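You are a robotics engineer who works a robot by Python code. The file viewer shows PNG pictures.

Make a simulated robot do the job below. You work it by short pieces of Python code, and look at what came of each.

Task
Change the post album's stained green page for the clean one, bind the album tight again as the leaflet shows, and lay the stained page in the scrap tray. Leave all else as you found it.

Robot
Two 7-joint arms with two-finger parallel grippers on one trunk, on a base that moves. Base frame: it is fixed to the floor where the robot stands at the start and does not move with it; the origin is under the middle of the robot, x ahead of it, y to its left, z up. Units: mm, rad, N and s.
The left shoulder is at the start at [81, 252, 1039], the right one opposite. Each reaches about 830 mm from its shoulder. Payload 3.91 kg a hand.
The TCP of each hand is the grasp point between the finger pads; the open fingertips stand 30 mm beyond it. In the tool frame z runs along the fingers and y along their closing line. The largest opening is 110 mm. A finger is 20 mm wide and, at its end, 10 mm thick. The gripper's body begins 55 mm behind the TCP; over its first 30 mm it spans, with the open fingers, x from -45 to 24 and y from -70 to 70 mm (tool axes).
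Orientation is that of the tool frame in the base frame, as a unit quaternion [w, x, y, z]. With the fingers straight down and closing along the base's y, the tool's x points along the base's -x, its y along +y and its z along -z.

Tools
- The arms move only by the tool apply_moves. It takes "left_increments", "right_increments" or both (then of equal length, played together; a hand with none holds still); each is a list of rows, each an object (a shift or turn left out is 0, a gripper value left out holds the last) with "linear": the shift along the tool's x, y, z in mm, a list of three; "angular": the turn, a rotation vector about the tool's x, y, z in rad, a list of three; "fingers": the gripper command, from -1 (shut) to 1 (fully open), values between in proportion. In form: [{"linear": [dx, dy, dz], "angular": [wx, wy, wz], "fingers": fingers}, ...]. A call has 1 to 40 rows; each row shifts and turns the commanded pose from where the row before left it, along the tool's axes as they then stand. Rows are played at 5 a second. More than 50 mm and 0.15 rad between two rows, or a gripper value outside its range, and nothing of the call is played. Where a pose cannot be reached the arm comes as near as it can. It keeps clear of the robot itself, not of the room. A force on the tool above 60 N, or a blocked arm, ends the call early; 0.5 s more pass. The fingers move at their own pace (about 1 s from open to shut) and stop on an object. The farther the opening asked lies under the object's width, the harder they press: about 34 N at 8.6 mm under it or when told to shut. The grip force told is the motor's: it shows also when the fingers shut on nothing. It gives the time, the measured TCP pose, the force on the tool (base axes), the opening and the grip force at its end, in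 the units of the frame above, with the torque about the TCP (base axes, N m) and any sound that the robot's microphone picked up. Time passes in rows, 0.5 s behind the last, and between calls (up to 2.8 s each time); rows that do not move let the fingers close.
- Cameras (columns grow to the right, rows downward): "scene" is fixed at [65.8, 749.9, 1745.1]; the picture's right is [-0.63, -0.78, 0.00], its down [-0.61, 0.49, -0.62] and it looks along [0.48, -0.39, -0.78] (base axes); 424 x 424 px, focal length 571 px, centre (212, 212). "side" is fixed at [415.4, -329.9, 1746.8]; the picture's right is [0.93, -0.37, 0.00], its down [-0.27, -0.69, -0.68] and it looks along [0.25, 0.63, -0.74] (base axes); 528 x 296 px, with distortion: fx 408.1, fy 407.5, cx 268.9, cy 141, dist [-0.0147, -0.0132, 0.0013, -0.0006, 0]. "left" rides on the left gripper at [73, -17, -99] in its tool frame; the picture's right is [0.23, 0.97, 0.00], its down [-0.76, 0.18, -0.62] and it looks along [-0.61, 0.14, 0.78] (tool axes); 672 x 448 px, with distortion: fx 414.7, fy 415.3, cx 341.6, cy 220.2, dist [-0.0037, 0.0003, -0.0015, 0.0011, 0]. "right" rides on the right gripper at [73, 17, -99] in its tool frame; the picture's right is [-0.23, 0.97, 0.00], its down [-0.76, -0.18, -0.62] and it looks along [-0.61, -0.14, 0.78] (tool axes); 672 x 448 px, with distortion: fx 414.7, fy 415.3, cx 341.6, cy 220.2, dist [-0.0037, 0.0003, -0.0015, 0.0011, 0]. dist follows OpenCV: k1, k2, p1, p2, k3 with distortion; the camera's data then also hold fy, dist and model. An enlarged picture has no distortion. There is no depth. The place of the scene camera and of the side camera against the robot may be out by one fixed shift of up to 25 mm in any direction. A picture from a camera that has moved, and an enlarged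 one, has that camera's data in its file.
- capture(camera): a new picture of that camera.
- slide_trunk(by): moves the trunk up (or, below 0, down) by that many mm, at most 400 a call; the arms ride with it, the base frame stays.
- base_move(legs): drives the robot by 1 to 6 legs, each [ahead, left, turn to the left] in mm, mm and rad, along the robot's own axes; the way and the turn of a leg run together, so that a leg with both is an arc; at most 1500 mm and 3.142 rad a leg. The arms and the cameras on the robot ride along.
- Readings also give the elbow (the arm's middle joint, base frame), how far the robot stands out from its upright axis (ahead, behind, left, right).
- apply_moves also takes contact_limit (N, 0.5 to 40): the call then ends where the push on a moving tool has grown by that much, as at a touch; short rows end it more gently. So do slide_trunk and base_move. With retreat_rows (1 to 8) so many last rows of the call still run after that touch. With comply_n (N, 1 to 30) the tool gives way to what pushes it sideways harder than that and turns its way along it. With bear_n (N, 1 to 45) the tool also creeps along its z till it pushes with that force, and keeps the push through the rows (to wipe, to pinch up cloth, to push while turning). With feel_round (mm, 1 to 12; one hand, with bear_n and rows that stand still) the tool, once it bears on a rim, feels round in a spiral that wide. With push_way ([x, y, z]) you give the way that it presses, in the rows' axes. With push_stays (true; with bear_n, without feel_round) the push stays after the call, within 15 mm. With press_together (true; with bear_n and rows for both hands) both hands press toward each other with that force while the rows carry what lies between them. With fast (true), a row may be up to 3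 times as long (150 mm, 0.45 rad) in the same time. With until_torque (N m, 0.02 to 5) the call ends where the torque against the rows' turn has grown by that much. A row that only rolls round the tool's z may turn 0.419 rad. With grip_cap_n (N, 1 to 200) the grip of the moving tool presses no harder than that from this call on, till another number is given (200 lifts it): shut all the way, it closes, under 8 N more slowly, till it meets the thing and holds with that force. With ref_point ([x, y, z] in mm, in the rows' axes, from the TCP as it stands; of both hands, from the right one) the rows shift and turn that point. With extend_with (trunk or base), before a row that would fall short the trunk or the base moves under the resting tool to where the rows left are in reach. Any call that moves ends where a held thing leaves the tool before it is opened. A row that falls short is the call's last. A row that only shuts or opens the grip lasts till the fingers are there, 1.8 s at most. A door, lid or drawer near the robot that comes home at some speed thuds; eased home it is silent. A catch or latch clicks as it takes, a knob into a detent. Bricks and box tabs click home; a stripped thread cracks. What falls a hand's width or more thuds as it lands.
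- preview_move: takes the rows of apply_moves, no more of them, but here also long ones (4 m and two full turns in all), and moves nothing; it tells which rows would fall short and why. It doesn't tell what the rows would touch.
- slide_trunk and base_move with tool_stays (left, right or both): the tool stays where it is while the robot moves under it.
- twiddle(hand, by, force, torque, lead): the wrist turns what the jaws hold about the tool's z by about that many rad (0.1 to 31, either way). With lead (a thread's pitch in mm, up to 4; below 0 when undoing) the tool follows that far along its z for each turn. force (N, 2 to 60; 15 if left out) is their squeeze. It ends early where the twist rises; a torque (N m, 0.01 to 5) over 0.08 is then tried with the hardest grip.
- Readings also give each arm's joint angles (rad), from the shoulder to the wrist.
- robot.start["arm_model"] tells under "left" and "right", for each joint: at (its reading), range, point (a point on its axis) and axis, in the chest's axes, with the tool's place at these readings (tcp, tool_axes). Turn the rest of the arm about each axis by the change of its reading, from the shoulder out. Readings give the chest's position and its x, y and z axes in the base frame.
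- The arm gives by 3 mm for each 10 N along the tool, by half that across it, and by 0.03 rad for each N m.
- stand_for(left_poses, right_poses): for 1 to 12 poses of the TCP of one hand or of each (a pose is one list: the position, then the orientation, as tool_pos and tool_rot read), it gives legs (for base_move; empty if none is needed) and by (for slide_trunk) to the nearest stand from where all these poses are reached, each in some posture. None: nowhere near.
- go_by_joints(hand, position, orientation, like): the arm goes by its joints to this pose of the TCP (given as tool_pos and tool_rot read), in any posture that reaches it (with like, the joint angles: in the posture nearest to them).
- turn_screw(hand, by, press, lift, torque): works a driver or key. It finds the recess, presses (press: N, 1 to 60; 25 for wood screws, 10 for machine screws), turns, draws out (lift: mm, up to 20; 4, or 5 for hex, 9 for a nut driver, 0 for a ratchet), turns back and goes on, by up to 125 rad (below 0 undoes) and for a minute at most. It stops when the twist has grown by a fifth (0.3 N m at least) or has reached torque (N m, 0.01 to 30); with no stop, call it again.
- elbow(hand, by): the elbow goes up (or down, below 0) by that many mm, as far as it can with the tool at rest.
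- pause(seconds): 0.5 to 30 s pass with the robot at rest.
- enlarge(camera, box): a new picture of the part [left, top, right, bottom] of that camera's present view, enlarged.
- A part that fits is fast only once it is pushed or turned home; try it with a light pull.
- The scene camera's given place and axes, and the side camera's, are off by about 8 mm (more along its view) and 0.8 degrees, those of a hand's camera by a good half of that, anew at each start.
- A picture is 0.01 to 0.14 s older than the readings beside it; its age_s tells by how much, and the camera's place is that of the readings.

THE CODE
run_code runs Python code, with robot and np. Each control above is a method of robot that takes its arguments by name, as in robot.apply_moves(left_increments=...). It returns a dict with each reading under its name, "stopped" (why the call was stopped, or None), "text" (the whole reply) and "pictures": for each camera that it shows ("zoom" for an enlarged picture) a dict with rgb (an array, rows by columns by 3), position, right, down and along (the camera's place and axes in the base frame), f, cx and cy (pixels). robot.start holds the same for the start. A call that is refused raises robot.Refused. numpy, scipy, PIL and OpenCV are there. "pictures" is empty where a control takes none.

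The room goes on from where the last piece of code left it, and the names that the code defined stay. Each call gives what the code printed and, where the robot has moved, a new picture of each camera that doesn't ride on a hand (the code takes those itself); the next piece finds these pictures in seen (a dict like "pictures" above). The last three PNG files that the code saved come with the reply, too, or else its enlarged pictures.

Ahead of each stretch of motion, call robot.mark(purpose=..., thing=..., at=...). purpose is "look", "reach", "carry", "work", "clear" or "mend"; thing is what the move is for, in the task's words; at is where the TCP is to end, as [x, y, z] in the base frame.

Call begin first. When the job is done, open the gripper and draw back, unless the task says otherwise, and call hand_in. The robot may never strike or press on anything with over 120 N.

Request:
begin()

```text
The code runs in /workdir/runs/start0.
time: 0.0
left_tool_pos: [232.4, 709.4, 996.0]
left_tool_rot: [0.0, 0.0, 1.0, 0.0]
left_contact_force: [-0.2, 0.8, 0.2]
left_ft_torque: [0.0, -0.02, -0.02]
left_finger_gap: 109.8
left_grip_force: 0.0
left_joint angles: [1.187, 2.26, -0.899, 1.527, -1.007, 1.447, 2.578]
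left_elbow: [-13.3, 519.6, 1208.8]
right_tool_pos: [427.4, 66.3, 1043.0]
right_tool_rot: [-0.001, 0.0, 1.0, 0.0]
right_contact_force: [-0.6, -0.2, 0.5]
right_ft_torque: [0.04, 0.0, -0.02]
right_finger_gap: 109.9
right_grip_force: 0.0
right_joint angles: [2.41, 0.005, -1.264, 1.508, -1.326, 1.885, -1.562]
right_elbow: [403.1, -227.7, 1130.5]
trunk travel left (down, up): [-300.0, 214.0]
robot x, y, heading: [2.7, -4.4, -0.001]
stands out: [487.0, 316.0, 779.0, 314.0]
chest position: [64.3, 0.2, 1050.7]
chest axes: [[0.8328, 0.0, -0.5536], [0.0, 1.0, 0.0], [0.5536, 0.0, 0.8328]]
at 0 s; pictures: scene, side
```

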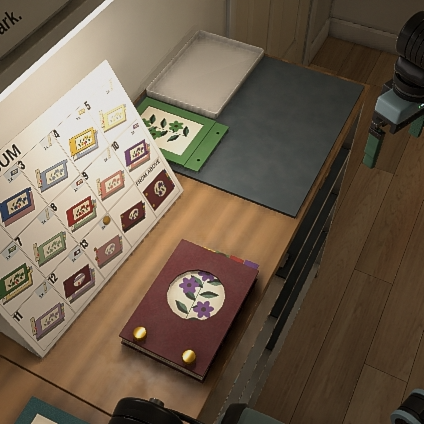

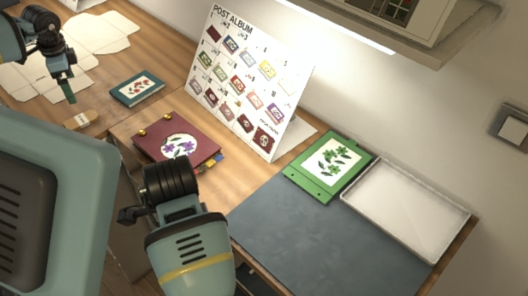

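```python
from PIL import Image
import cv2
print(robot.start.keys())
def save(p,name): Image.fromarray(p['rgb']).save(name)
r=robot.enlarge(camera='side',box=[180,0,320,165]); save(r['pictures']['zoom'],'a.png'); print(r['text']); print({k:(v.shape if k=='rgb' else v) for k,v in r['pictures']['zoom'].items()})
r=robot.enlarge(camera='scene',box=[0,50,200,360]); save(r['pictures']['zoom'],'b.png')
r=robot.enlarge(camera='scene',box=[110,230,270,390]); save(r['pictures']['zoom'],'c.png')
```

```text
dict_keys(['stopped', 'text', 'time', 'left_tool_pos', 'left_tool_rot', 'left_contact_force', 'left_ft_torque', 'left_finger_gap', 'left_grip_force', 'left_joint angles', 'left_elbow', 'right_tool_pos', 'right_tool_rot', 'right_contact_force', 'right_ft_torque', 'right_finger_gap', 'right_grip_force', 'right_joint angles', 'right_elbow', 'trunk travel left (down, up)', 'robot x, y, heading', 'stands out', 'chest position', 'chest axes', 'pictures', 'arm_model'])
1.79 times; it has an f, cx and cy of its own
{'position': array([ 415.4, -329.9, 1746.8]), 'right': array([ 0.9302, -0.367 ,  0.    ]), 'down': array([-0.2704, -0.6854, -0.6761]), 'along': array([ 0.2481,  0.629 , -0.7368]), 'f': 728.9, 'cx': 297.7, 'cy': 253.1, 'age_s': 0.13, 'rgb': (296, 528, 3)}
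at 0 s; pictures: a.png, b.png, c.png
```

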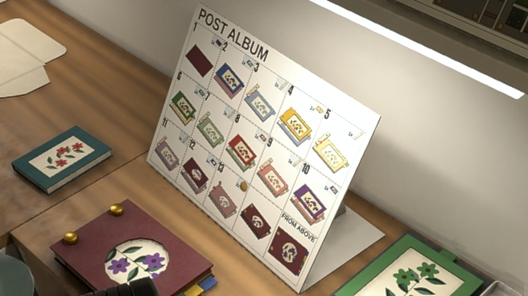

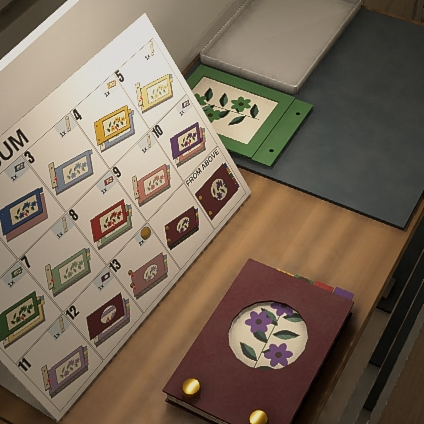

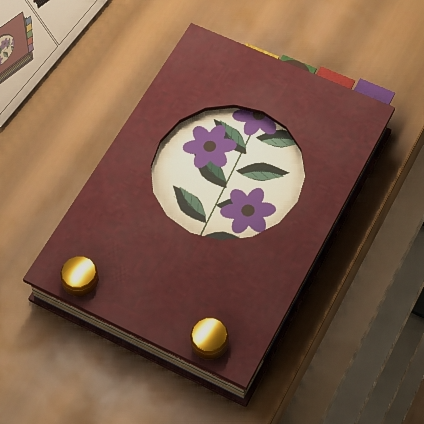

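```python
def zoom(cam,box):
    return robot.enlarge(camera=cam,box=box)['pictures']['zoom']
def mosaic(cam,x0,y0,x1,y1,s=6):
    W,H={'scene':(424,424),'side':(528,296),'left':(672,448),'right':(672,448)}[cam]
    w,h=W/s,H/s
    nx=int(np.ceil((x1-x0)/w)); ny=int(np.ceil((y1-y0)/h))
    rows=[]
    for j in range(ny):
        row=[]
        for i in range(nx):
            p=zoom(cam,[x0+i*w,y0+j*h,x0+(i+1)*w,y0+(j+1)*h]); row.append(p['rgb'])
        rows.append(np.hstack(row))
    return np.vstack(rows)
m=mosaic('scene',0,60,200,340)
print(m.shape)
Image.fromarray(m).save('a.png')
m2=mosaic('side',175,0,340,165)
print(m2.shape)
Image.fromarray(m2).save('b.png')
```

```text
(1696, 1272, 3)
(1184, 1056, 3)
at 0 s; pictures: a.png, b.png
```

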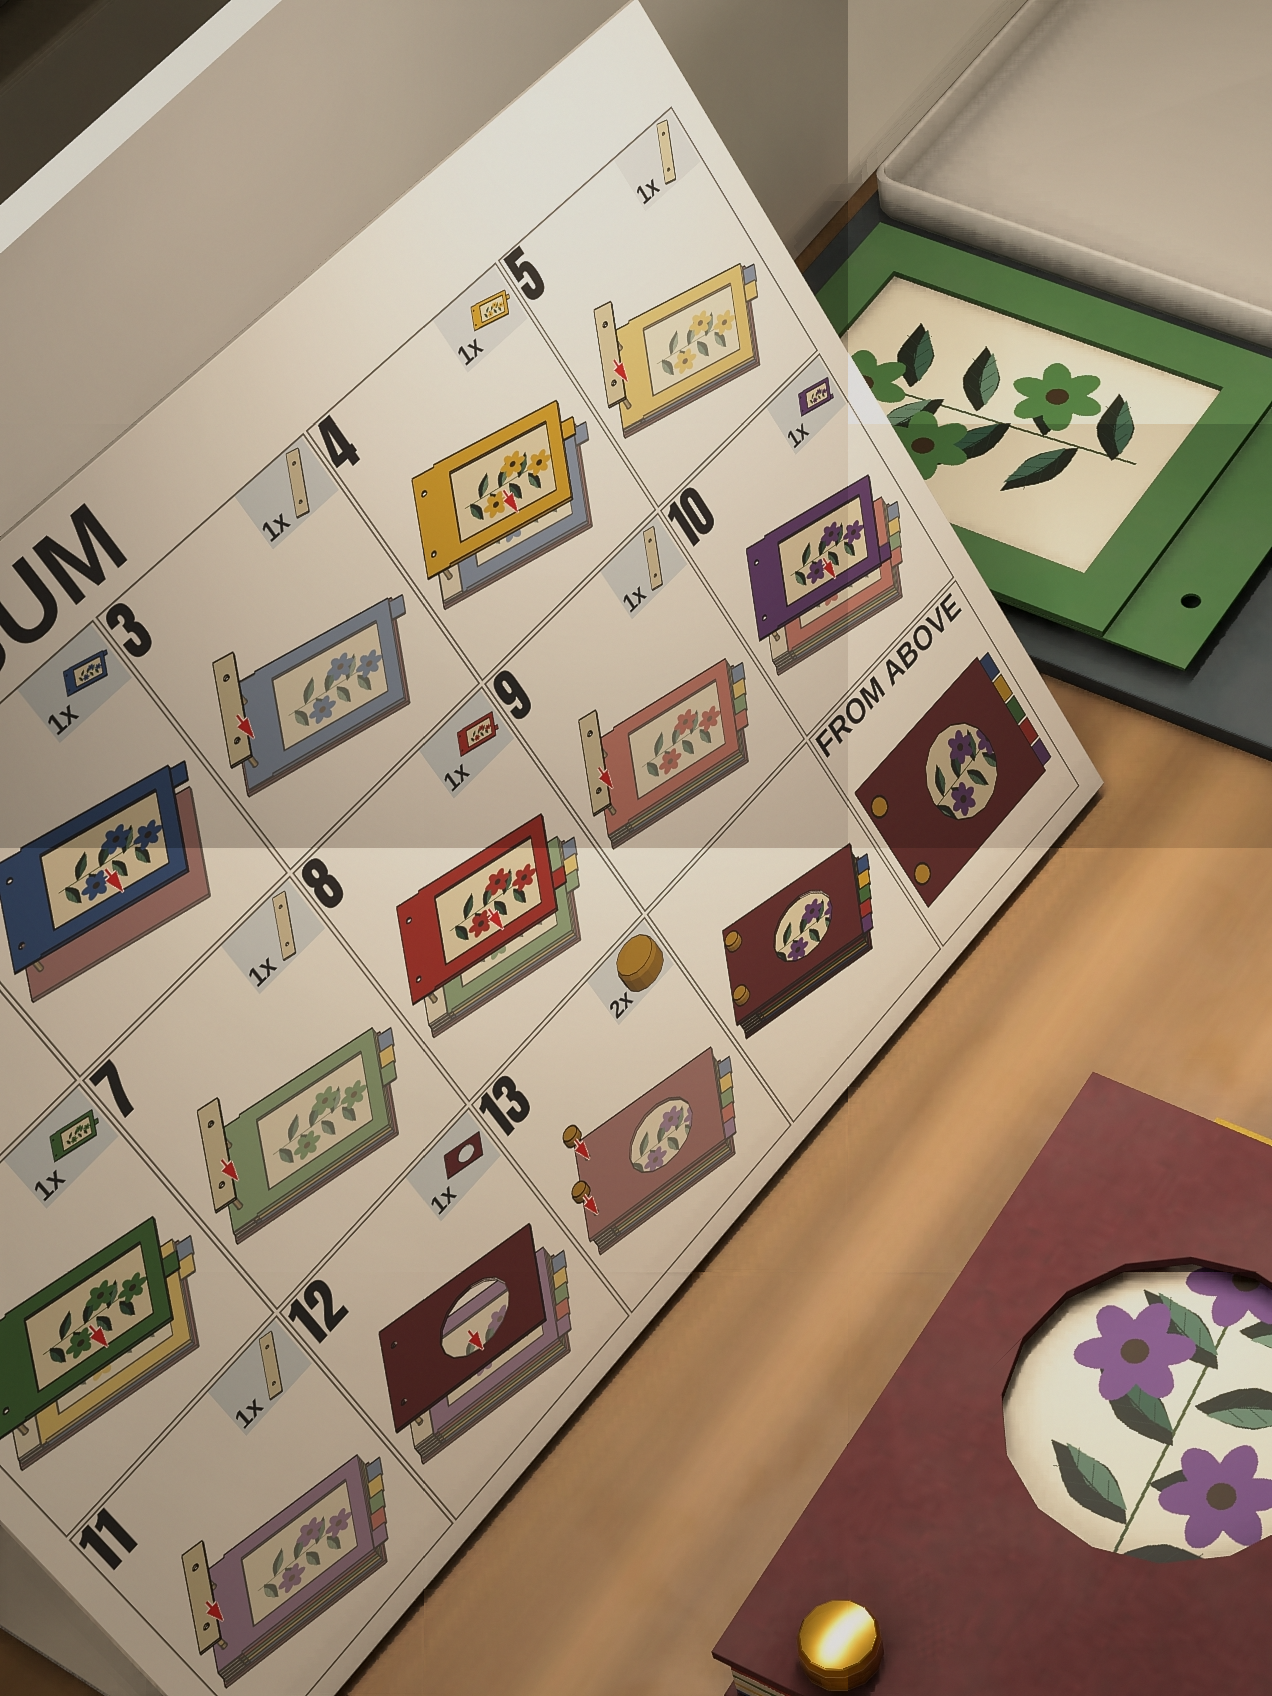

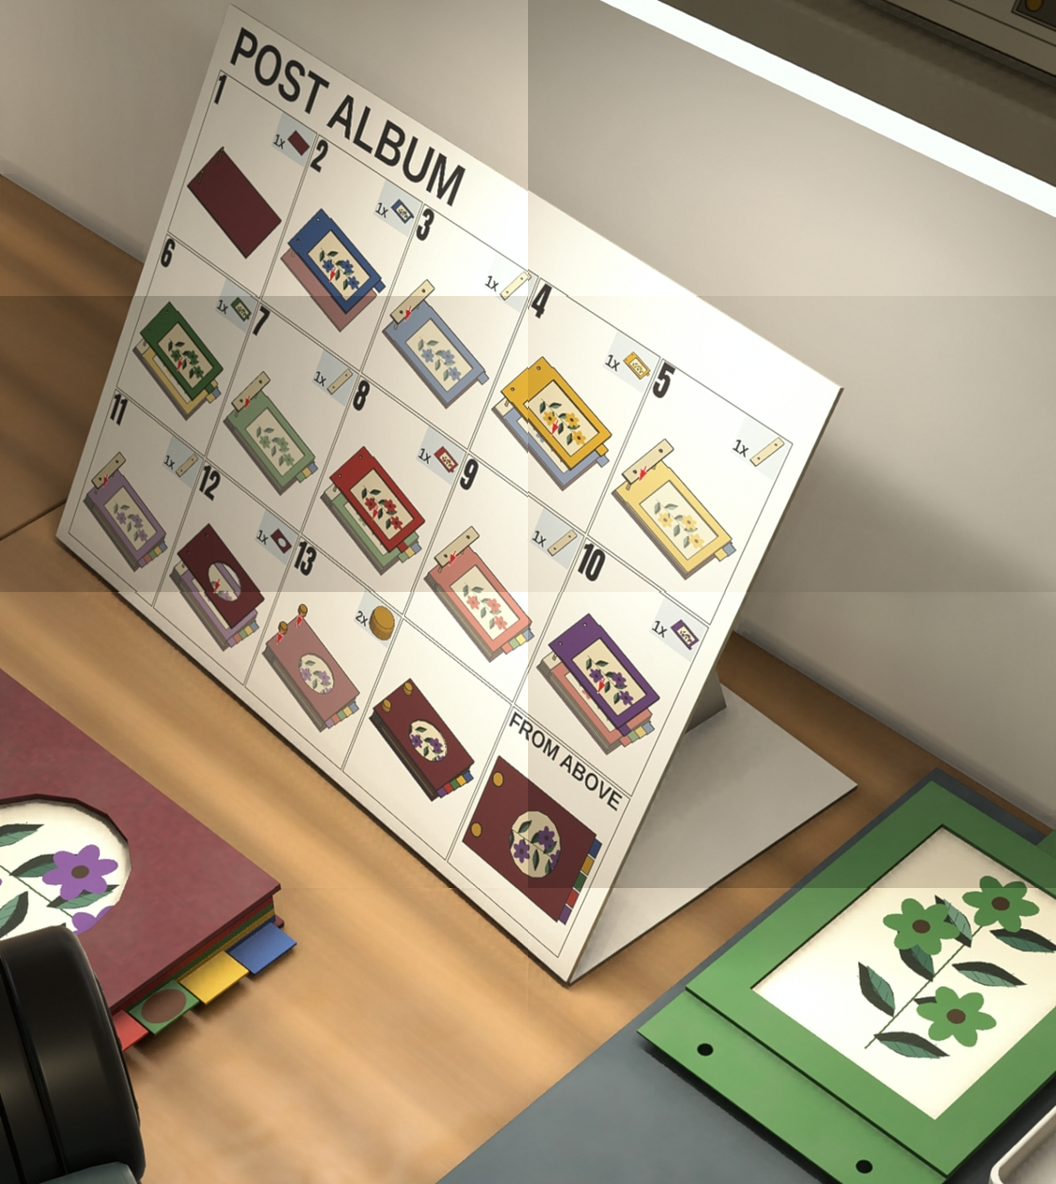

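```python
m=mosaic('scene',115,235,256,385)
Image.fromarray(m).save('a.png'); print(m.shape)
L=robot.capture(camera='left')['pictures']['left']; R=robot.capture(camera='right')['pictures']['right']
Image.fromarray(np.vstack([L['rgb'],R['rgb']])).save('b.png')
m=mosaic('side',125,100,240,190)
Image.fromarray(m).save('c.png')
print({k:v for k,v in L.items() if k!='rgb'})
print({k:v for k,v in R.items() if k!='rgb'})
for c in ['scene','side']: print({k:v for k,v in robot.start['pictures'][c].items() if k!='rgb'})
print(robot.start['arm_model'])
```

```text
Traceback (most recent call last):
  File "code3", line 2, in <module>
    m=mosaic('scene',115,235,256,385)
  File "code2", line 12, in mosaic
    p=zoom(cam,[x0+i*w,y0+j*h,x0+(i+1)*w,y0+(j+1)*h]); row.append(p['rgb'])
  File "code2", line 3, in zoom
    return robot.enlarge(camera=cam,box=box)['pictures']['zoom']
           ~~~~~~~~~~~~~^^^^^^^^^^^^^^^^^^^^
Refused: 447.0 is not a number from 0 to 424
at 0 s; pictures: 026_zoom.png, 027_zoom.png, 028_zoom.png
```

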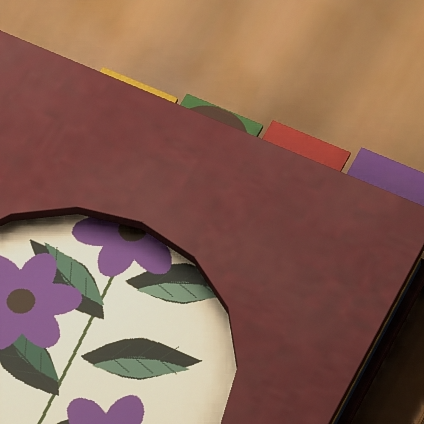

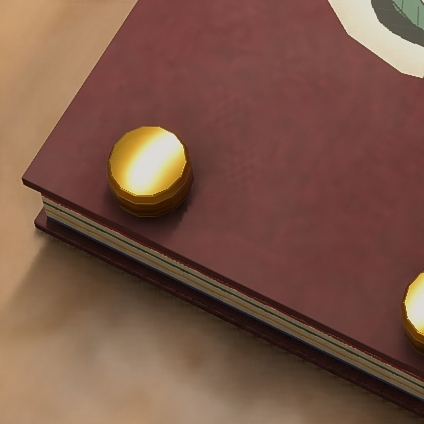

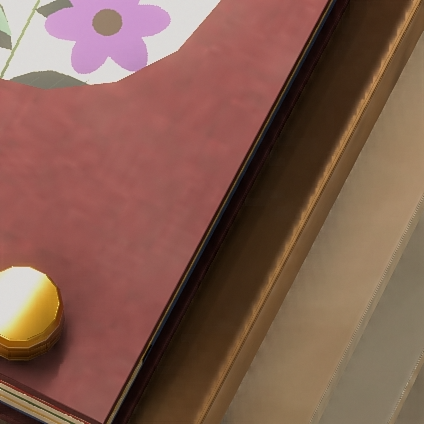

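```python
m=mosaic('scene',115,212,256,385)
Image.fromarray(m).save('a.png'); print(m.shape)
L=robot.capture(camera='left')['pictures']['left']; R=robot.capture(camera='right')['pictures']['right']
Image.fromarray(np.vstack([L['rgb'],R['rgb']])).save('b.png')
m=mosaic('side',125,100,240,190)
Image.fromarray(m).save('c.png')
print({k:v for k,v in L.items() if k!='rgb'})
print({k:v for k,v in R.items() if k!='rgb'})
for c in ['scene','side']: print({k:v for k,v in robot.start['pictures'][c].items() if k!='rgb'})
print(robot.start['arm_model'])
```

```text
(1272, 848, 3)
{'position': array([ 158.5,  692.7, 1094.4]), 'right': array([-2.276e-01,  9.737e-01, -4.000e-04]), 'down': array([0.7609, 0.1781, 0.6239]), 'along': array([ 0.6076,  0.1417, -0.7815]), 'f': 414.7, 'cx': 341.6, 'cy': 220.2, 'fy': 415.3, 'dist': array([-0.0037,  0.0003, -0.0015,  0.0011,  0.    ]), 'model': 'radial', 'age_s': 0.115}
{'position': array([ 355.4,   82. , 1142.2]), 'right': array([2.268e-01, 9.740e-01, 6.000e-04]), 'down': array([ 0.7614, -0.1776,  0.6234]), 'along': array([ 0.6072, -0.1409, -0.7819]), 'f': 414.7, 'cx': 341.6, 'cy': 220.2, 'fy': 415.3, 'dist': array([-0.0037,  0.0003, -0.0015,  0.0011,  0.    ]), 'model': 'radial', 'age_s': 0.139}
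{'position': array([  65.8,  749.9, 1745.1]), 'right': array([-0.6287, -0.7777,  0.    ]), 'down': array([-0.6089,  0.4922, -0.622 ]), 'along': array([ 0.4837, -0.3911, -0.783 ]), 'f': 570.6, 'cx': 212.0, 'cy': 212.0, 'age_s': 0.133}
{'position': array([ 415.4, -329.9, 1746.8]), 'right': array([ 0.9302, -0.367 ,  0.    ]), 'down': array([-0.2704, -0.6854, -0.6761]), 'along': array([ 0.2481,  0.629 , -0.7368]), 'f': 408.1, 'cx': 268.9, 'cy': 141.0, 'fy': 407.5, 'dist': array([-0.0147, -0.0132,  0.0013, -0.0006,  0.    ]), 'model': 'radial', 'age_s': 0.13}
{'left': {'at': [1.1863, 2.2595, -0.89867, 1.52681, -1.00653, 1.44635, 2.57733], 'range': [[-1.15192, 2.96706], [-0.40143, 2.56563], [-2.56563, 2.56563], [0.03491, 2.51327], [-2.86234, 2.86234], [-2.00713, 2.00713], [-3.00197, 3.00197]], 'point': [[20.0, 182.0, 0.0], [20.0, 252.0, 0.0], [-38.8, 329.1, 23.8], [-152.2, 523.9, 89.9], [-95.5, 598.5, 132.0], [64.7, 709.4, 207.4], [95.1, 709.4, 161.6]], 'axis': [[0.0, -1.0, 0.0], [0.3751, 0.0, 0.927], [0.5891, -0.7721, -0.2384], [0.1521, 0.3957, -0.9057], [-0.7669, -0.5307, -0.3607], [-0.4455, 0.8449, -0.2961], [-0.5536, 0.0, 0.8328]], 'slides': [False, False, False, False, False, False, False], 'tcp': [169.8, 709.4, 49.1], 'tool_axes': [[-0.8328, 0.0, -0.5536], [0.0, 1.0, 0.0], [0.5536, 0.0, -0.8328]]}, 'right': {'at': [2.40978, 0.00593, -1.26292, 1.50796, -1.32593, 1.88583, -1.5612], 'range': [[-1.15192, 2.96706], [-0.40143, 2.56563], [-2.56563, 2.56563], [0.03491, 2.51327], [-2.86234, 2.86234], [-2.00713, 2.00713], [-3.00197, 3.00197]], 'point': [[20.0, -182.0, 0.0], [20.0, -252.0, 0.0], [86.7, -252.6, 74.3], [235.8, -225.4, 253.8], [238.6, -133.9, 300.5], [201.1, 64.7, 353.4], [231.6, 64.7, 307.6]], 'axis': [[0.0, -1.0, 0.0], [0.7439, 0.0, -0.6683], [0.6683, -0.0059, 0.7439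], [-0.7101, -0.303, 0.6355], [-0.1792, 0.9507, 0.253], [-0.8327, -0.0096, -0.5537], [0.5537, 0.0001, -0.8327]], 'slides': [False, False, False, False, False, False, False], 'tcp': [306.3, 64.7, 195.2], 'tool_axes': [[-0.8327, 0.0, -0.5537], [-0.0001, 1.0, 0.0001], [0.5537, 0.0001, -0.8327]]}}
at 0 s; pictures: a.png, b.png, c.png
```

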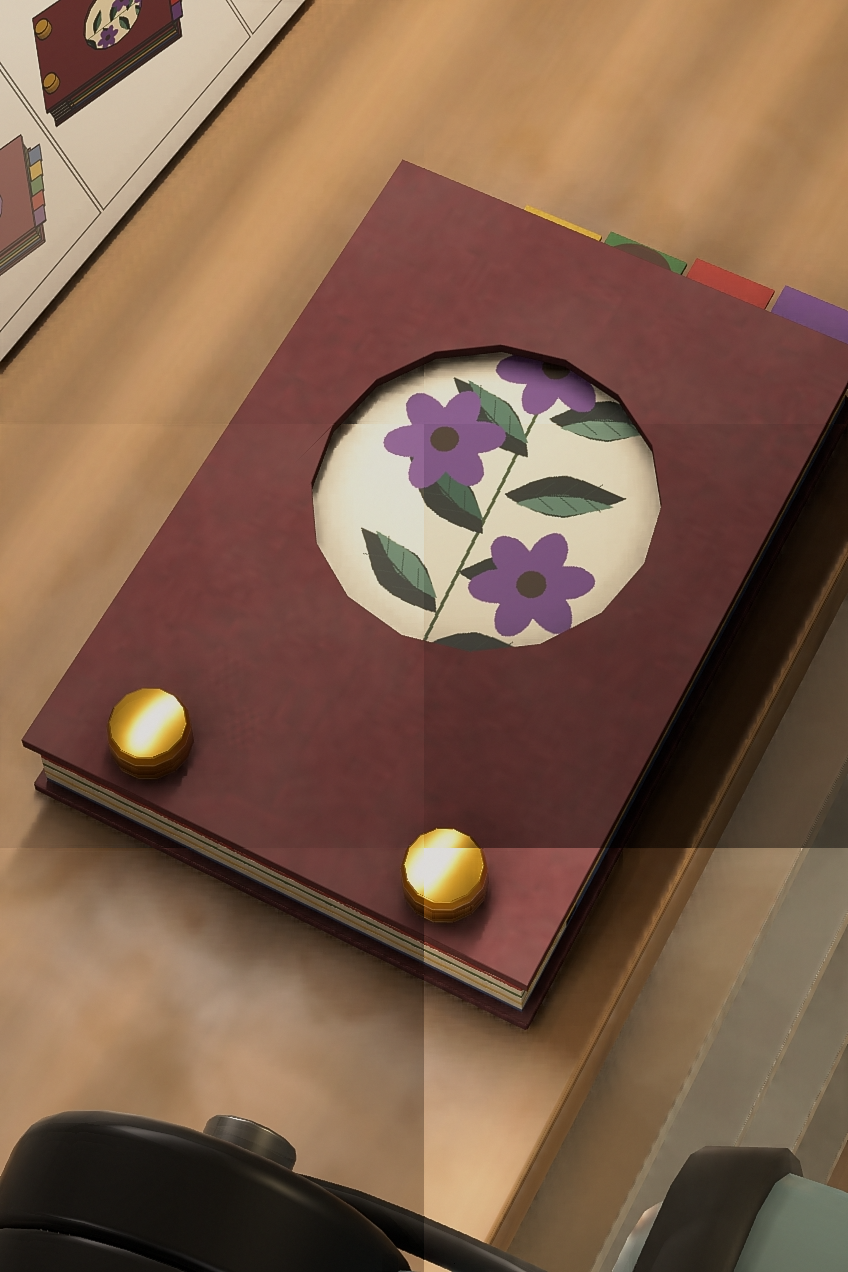

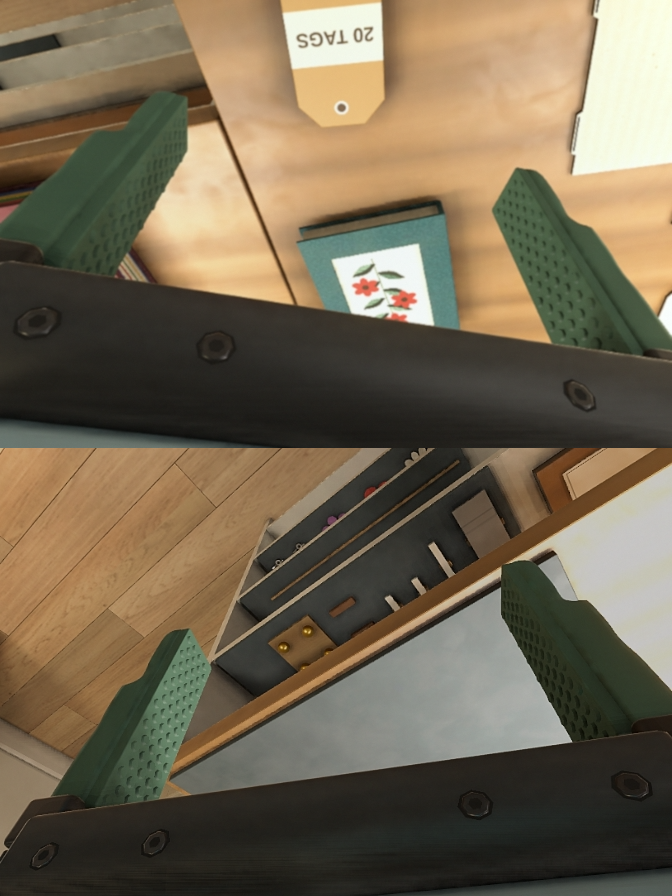

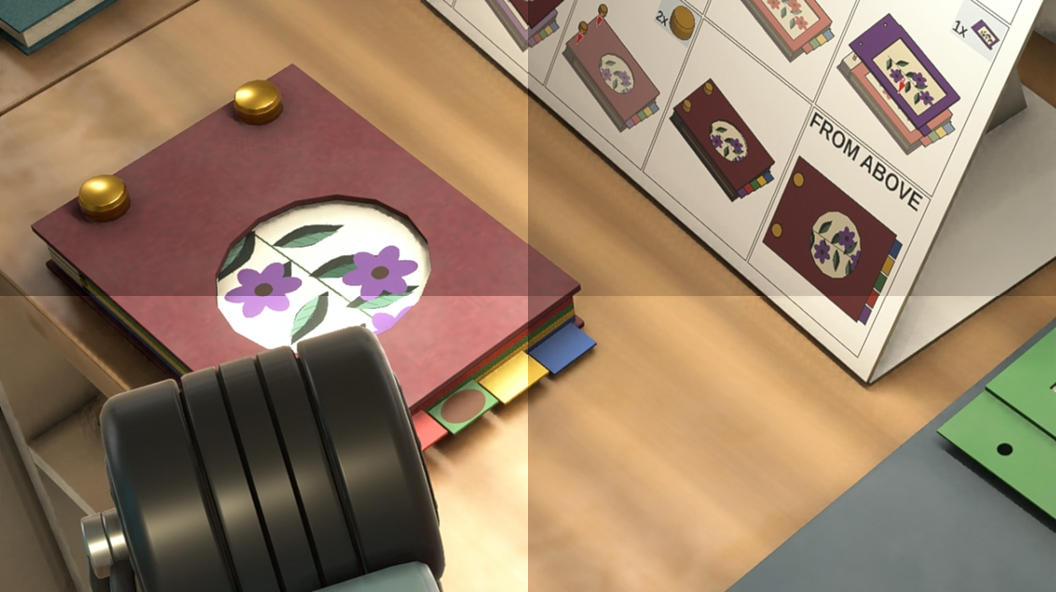

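```python
from scipy.spatial.transform import Rotation as Rot
np.set_printoptions(precision=2,suppress=True,linewidth=160)
SZ={'scene':(424,424),'side':(528,296),'left':(672,448),'right':(672,448)}
def ray(p,u,v):
    if 'dist' in p:
        K=np.array([[p['f'],0,p['cx']],[0,p['fy'],p['cy']],[0,0,1]])
        x,y=cv2.undistortPoints(np.array([[[u,v]]],float),K,np.array(p['dist']))[0,0]
    else:
        x,y=(u-p['cx'])/p['f'],(v-p['cy'])/p['f']
    d=x*np.array(p['right'])+y*np.array(p['down'])+np.array(p['along'])
    return np.array(p['position'],float),d/np.linalg.norm(d)
def proj(p,X):
    X=np.atleast_2d(X)-p['position']
    c=np.stack([X@p['right'],X@p['down'],X@p['along']],1)
    if 'dist' in p:
        K=np.array([[p['f'],0,p['cx']],[0,p['fy'],p['cy']],[0,0,1]])
        return cv2.projectPoints(c,np.zeros(3),np.zeros(3),K,np.array(p['dist']))[0][:,0]
    return np.stack([p['cx']+p['f']*c[:,0]/c[:,2],p['cy']+p['f']*c[:,1]/c[:,2]],1)
class Mos:
    def __init__(s,cam,x0,y0,nx,ny,k=6):
        W,H=SZ[cam]; w,h=W/k,H/k; s.W,s.H=W,H
        s.t=[[zoom(cam,[x0+i*w,y0+j*h,x0+(i+1)*w,y0+(j+1)*h]) for i in range(nx)] for j in range(ny)]
        s.rgb=np.vstack([np.hstack([p['rgb'] for p in r]) for r in s.t])
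    def ray(s,U,V):
        i,j=int(U//s.W),int(V//s.H)
        return ray(s.t[j][i],U-i*s.W,V-j*s.H)
    def save(s,n): Image.fromarray(s.rgb).save(n)
def tri(rays):
    A=np.zeros((3,3));b=np.zeros(3)
    for o,d in rays:
        M=np.eye(3)-np.outer(d,d);A+=M;b+=M@o
    X=np.linalg.solve(A,b)
    return X,[round(float(np.linalg.norm(np.cross(X-o,d))),2) for o,d in rays]
def atz(r,z):
    o,d=r; return o+d*(z-o[2])/d[2]
S1=Mos('scene',115,212,2,3); D1=Mos('side',125,100,2,2)
for n,a,b in [('screwFar',(149,727),(257,96)),('screwNear',(444,866),(102,191)),('cornerSpineFar',(22,741),(292,64)),('cornerSpineNear',(527,990),(32,226)),('cornerForeFar',(403,160),(580,287)),('flower1',(444,438),(380,272)),('flower2',(531,584),(263,290))]:
    print(n,*tri([S1.ray(*a),D1.ray(*b)]))
S2=Mos('scene',130,20,3,3,k=5); S2.save('a.png')
D2=Mos('side',210,110,3,3,k=5); D2.save('b.png')
```

```text
screwFar [456.96 579.56 918.03] [0.95, 0.95]
screwNear [376.23 542.62 918.29] [1.76, 1.76]
cornerSpineFar [478.84 606.22 908.91] [1.25, 1.25]
cornerSpineNear [340.92 543.75 906.67] [1.58, 1.58]
cornerForeFar [568.68 411.79 906.89] [0.8, 0.8]
flower1 [486.22 459.51 901.66] [1.0, 1.0]
flower2 [433.61 469.06 901.24] [1.49, 1.49]
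at 0 s; pictures: a.png, b.png
```

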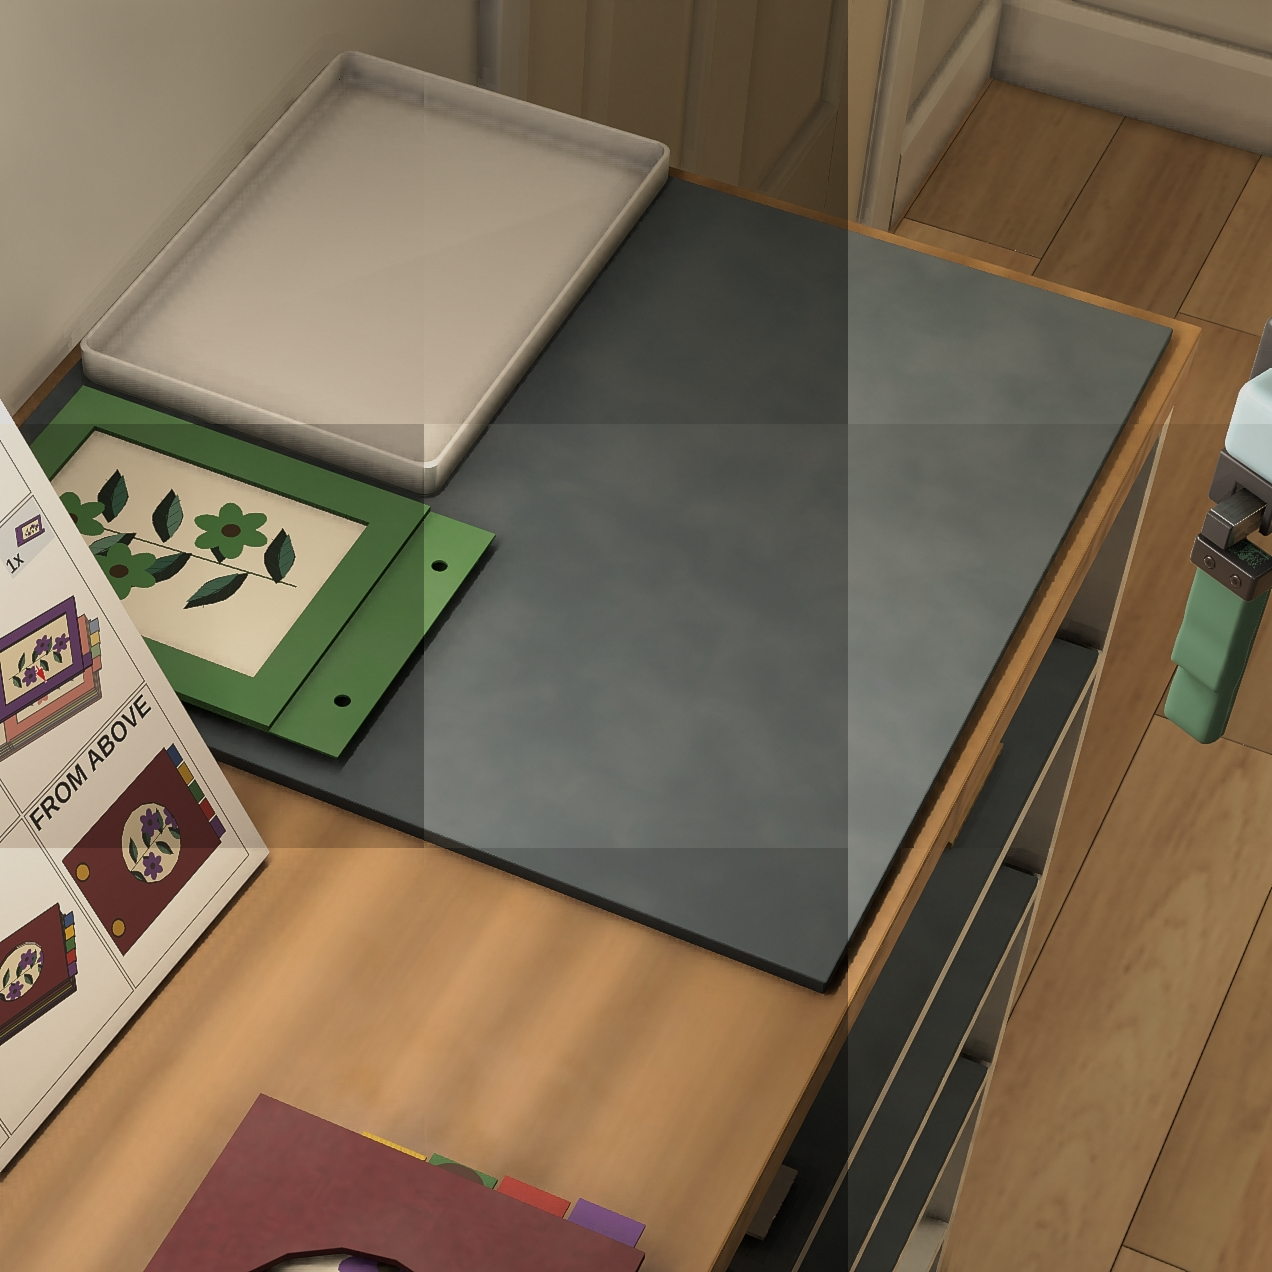

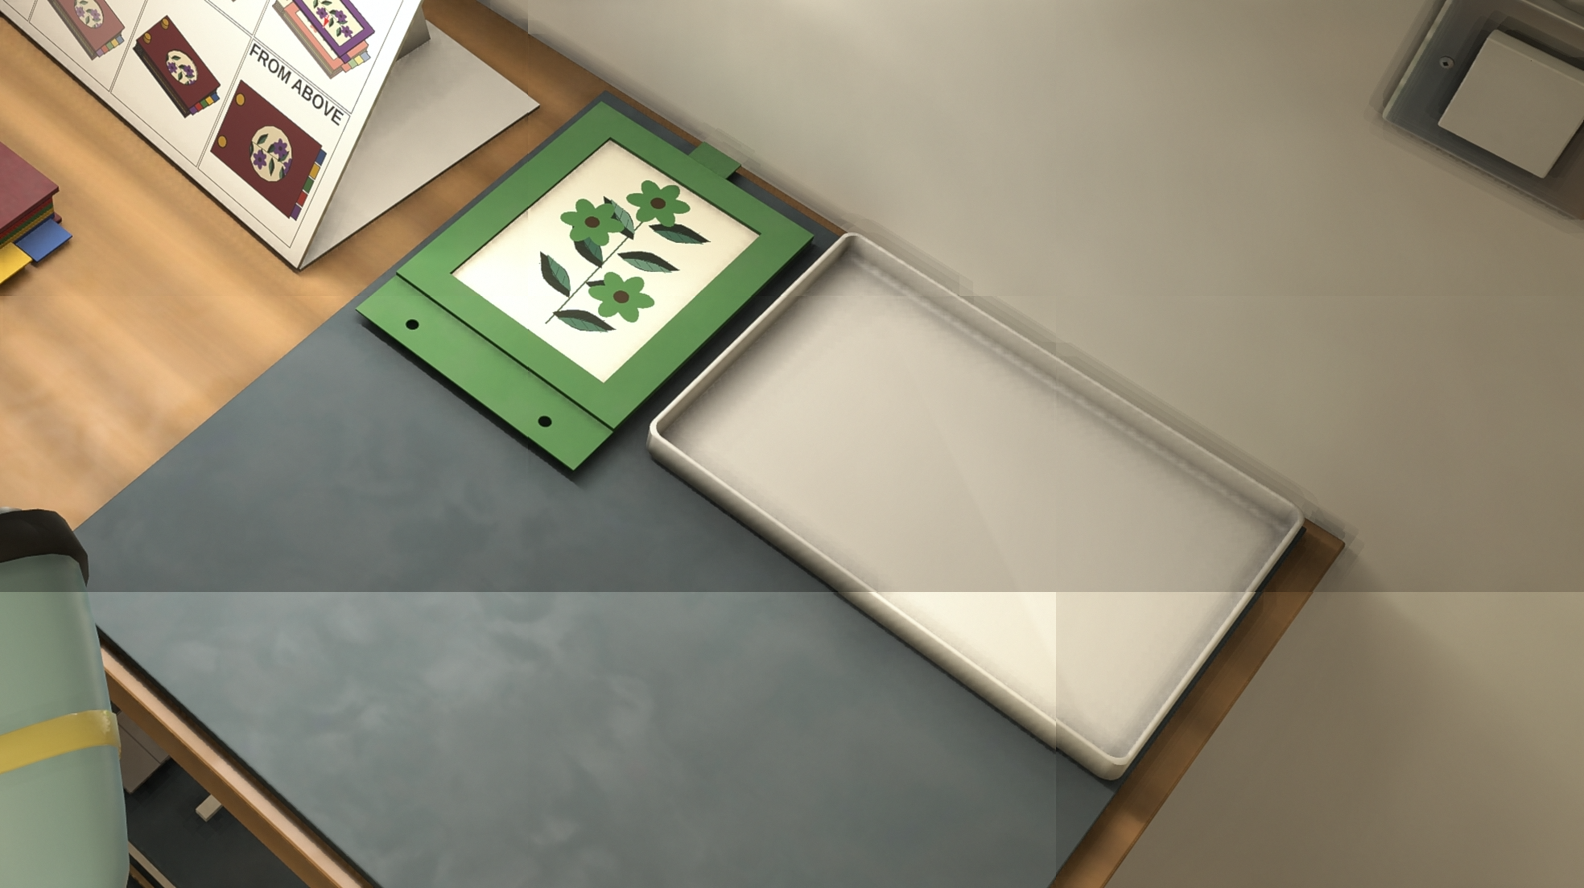

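```python
pts={}
for n,a,b in [('holeL',(342,700),(412,324)),('holeR',(439,566),(545,421)),('stubL',(338,756),(357,310)),('stubR',(495,535),(574,469)),('bodyL',(269,726),(397,272)),('bodyR',(430,507),(614,429)),('foreR',(84,386),(813,238)),('winR1',(369,523),(604,383)),('winR2',(95,427),(761,234)),('winL1',(252,678),(450,273)),('flw',(231,530),(621,296)),
 ('trayNL',(432,466),(652,430)),('trayFL',(83,347),(850,234)),('trayFR',(347,53),(1303,517)),('trayNR',(668,148),(1118,765)),('leaf',(267,858),(299,268))]:
    X,e=tri([S2.ray(*a),D2.ray(*b)]); pts[n]=X; print(n,X,e)
for n,a in [('matNL',(826,984)),('matNR',(1171,328)),('tabNR',(1201,328)),('edge',(790,1130))]:
    print(n,atz(S2.ray(*a),880))
p=zoom('scene',[170,110,240,180]); p2=zoom('side',[275,150,345,210])
Image.fromarray(cv2.resize(p['rgb'],None,fx=2.5,fy=2.5,interpolation=cv2.INTER_CUBIC)).save('a.png')
Image.fromarray(cv2.resize(p2['rgb'],None,fx=2.5,fy=2.5,interpolation=cv2.INTER_CUBIC)).save('b.png')
p=zoom('scene',[115,315,165,365])
p2=zoom('scene',[175,340,225,390])
Image.fromarray(cv2.resize(np.hstack([p['rgb'],p2['rgb']]),None,fx=2,fy=2,interpolation=cv2.INTER_CUBIC)).save('c.png')
```

```text
holeL [714.93 261.47 895.22] [0.57, 0.57]
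holeR [752.13 180.03 894.49] [1.07, 1.07]
stubL [691.99 281.44 894.33] [0.47, 0.47]
stubR [752.54 148.7  894.04] [1.4, 1.4]
bodyL [720.44 294.94 897.78] [0.78, 0.78]
bodyR [781.31 161.32 896.87] [1.2, 1.2]
foreR [940.62 233.04 898.  ] [1.26, 1.26]
winR1 [789.7  188.48 897.25] [1.17, 1.17]
winR2 [914.88 245.37 898.45] [1.72, 1.72]
winL1 [746.6  283.94 897.6 ] [0.86, 0.86]
flw [824.94 236.78 896.11] [1.34, 1.34]
trayNL [795.13 149.27 904.38] [1.53, 1.53]
trayFL [955.49 222.68 905.83] [1.64, 1.64]
trayFR [1063.16  -13.33  903.99] [2.73, 2.73]
trayNR [901.05 -85.59 903.84] [1.57, 1.57]
leaf [677.41 329.78 880.51] [1.15, 1.15]
matNL [490.44 200.75 880.  ]
matNR [ 670.34 -198.79  880.  ]
tabNR [ 661.48 -209.75  880.  ]
edge [449.46 258.99 880.  ]
at 0 s; pictures: a.png, b.png, c.png
```

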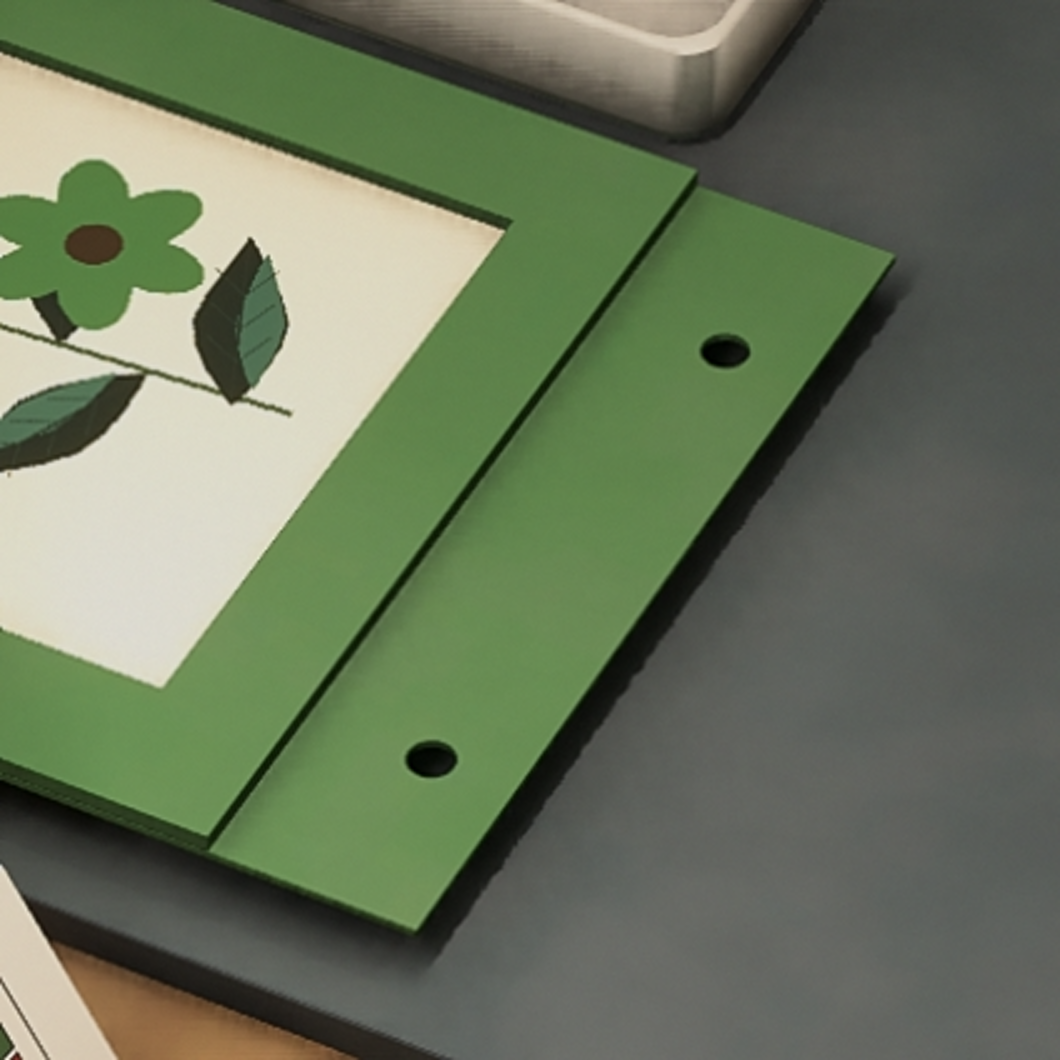

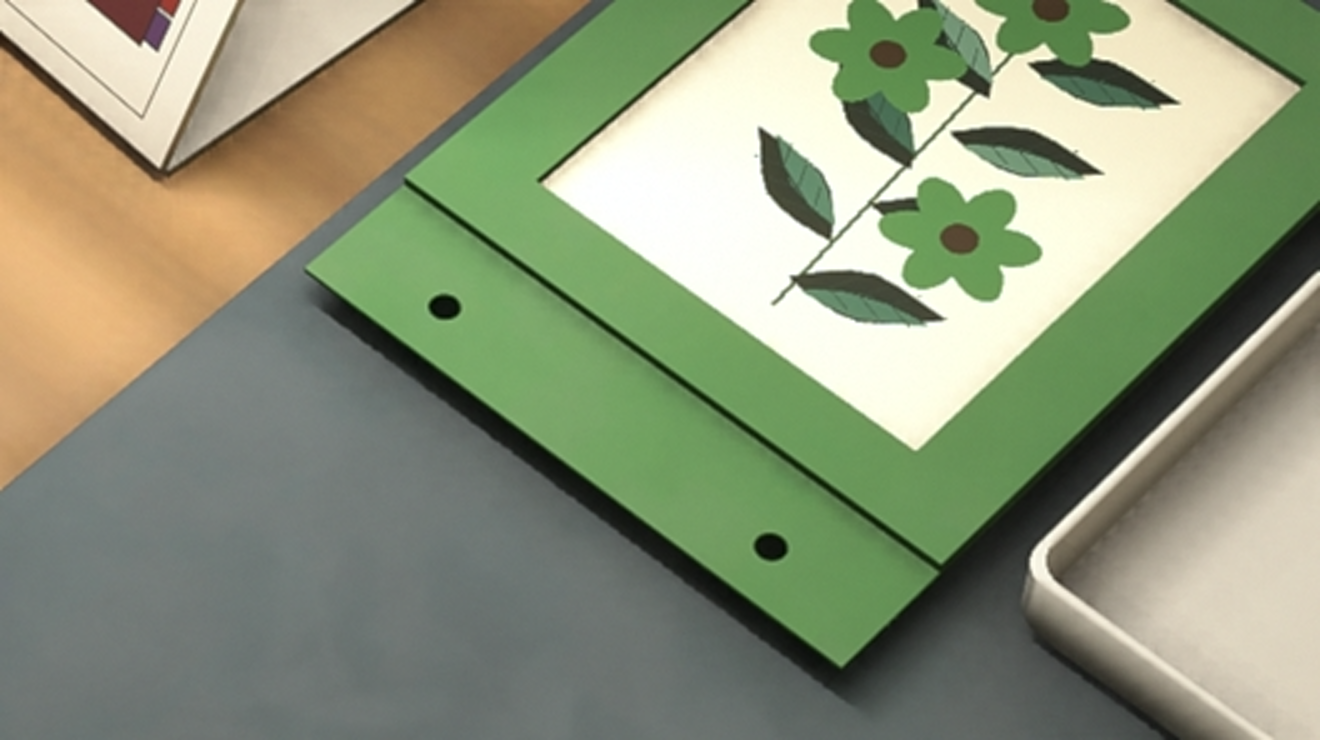

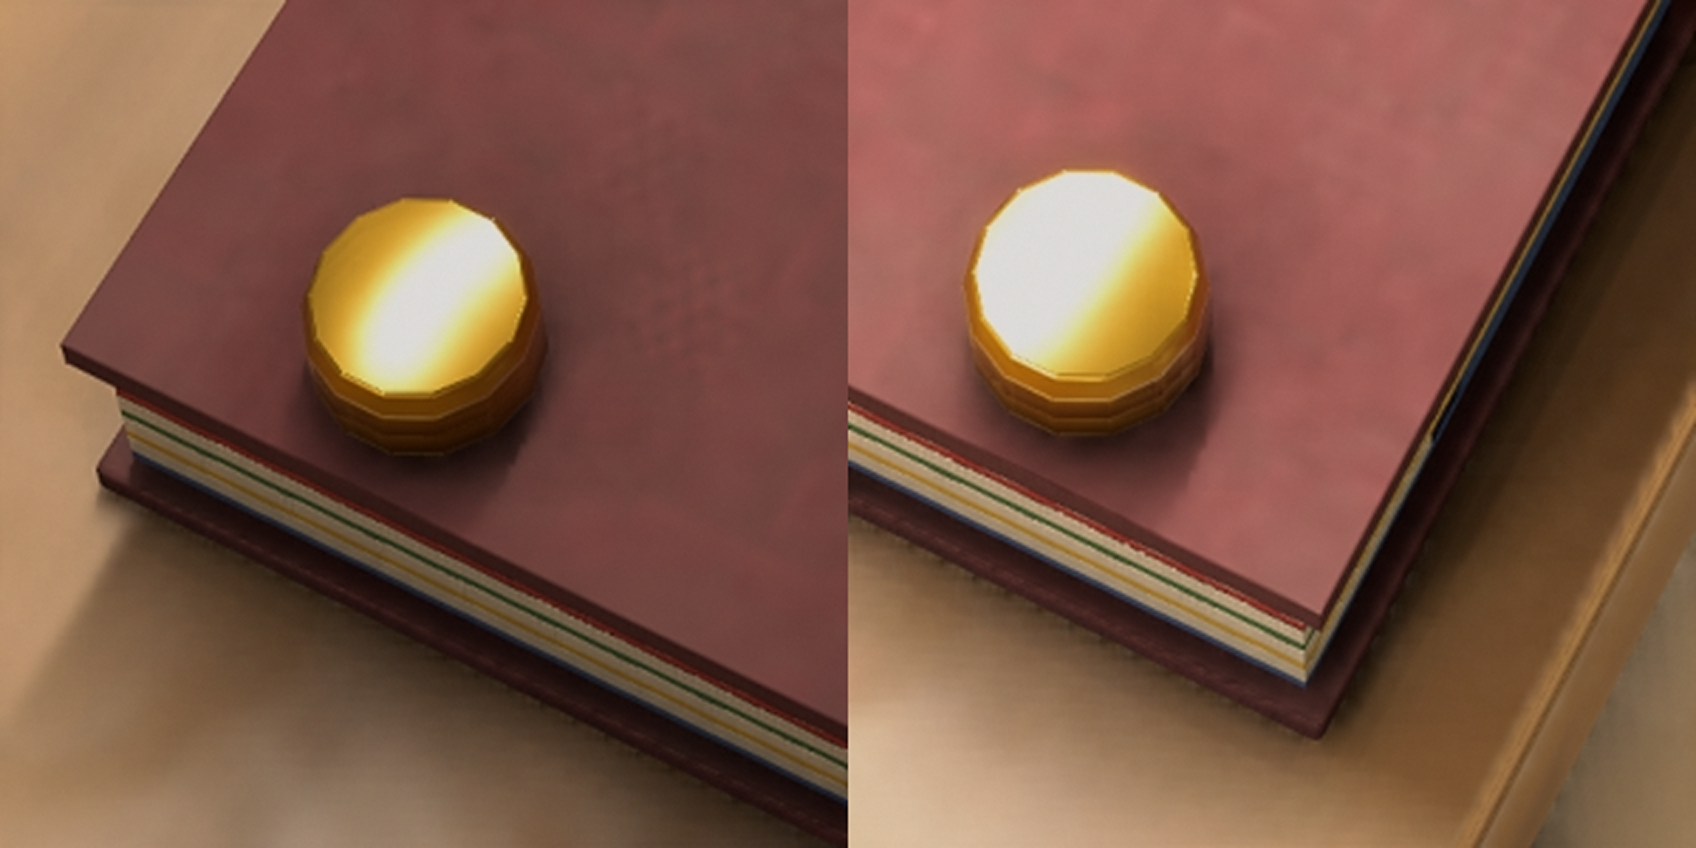

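```python
ang=np.deg2rad(24.3); U=np.array([np.cos(ang),np.sin(ang),0]); V=np.array([-np.sin(ang),np.cos(ang),0]); Z=np.array([0,0,1.])
def uv(X): X=np.asarray(X,float); return np.stack([X@U,X@V,X[...,2]],-1)
def W(u,v,z): return u*U+v*V+z*Z
for k,x in pts.items(): print(k,uv(x))
# mat left top edge
o1,d1=D2.ray(355,300); _,d2=D2.ray(75,525); n=np.cross(d1,d2)
for a in [(215,745),(520,864),(826,984)]:
    o,d=S2.ray(*a); print('mat edge',uv(o+d*((o1-o)@n)/(d@n)))
p=zoom('right',[130,160,250,280]); p2=zoom('right',[470,90,590,210])
Image.fromarray(np.hstack([p['rgb'],p2['rgb']])).save('a.png')
p=zoom('left',[110,70,230,190]); p2=zoom('left',[460,150,580,270])
Image.fromarray(np.hstack([p['rgb'],p2['rgb']])).save('b.png')
sc=robot.capture(camera='scene')['pictures']['scene']; sd=robot.capture(camera='side')['pictures']['side']
a=cv2.resize(sc['rgb'],None,fx=2,fy=2,interpolation=cv2.INTER_CUBIC); b=cv2.resize(sd['rgb'],None,fx=2,fy=2,interpolation=cv2.INTER_CUBIC)
c=np.zeros((848+592,1056,3),np.uint8); c[:848,:848]=a; c[848:]=b
Image.fromarray(c).save('c.png')
```

```text
holeL [759.19 -55.9  895.22]
holeR [ 759.58 -145.43  894.49]
stubL [746.5  -28.26 894.33]
stubR [ 747.06 -174.15  894.04]
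bodyL [777.98 -27.66 897.78]
bodyR [ 778.47 -174.49  896.87]
foreR [ 953.19 -174.69  898.  ]
winR1 [ 797.3  -153.19  897.25]
winR2 [ 934.8  -152.85  898.45]
winL1 [797.3  -48.45 897.6 ]
flw [ 849.29 -123.67  896.11]
trayNL [ 786.11 -191.16  904.38]
trayFL [ 962.47 -190.24  905.83]
trayFR [ 963.48 -449.66  903.99]
trayNR [ 786.   -448.8   903.84]
leaf [753.1   21.8  880.51]
mat edge [798.01 -18.38 884.88]
mat edge [658.98 -16.67 885.05]
mat edge [528.67 -14.96 885.  ]
at 0 s; pictures: a.png, b.png, c.png
```

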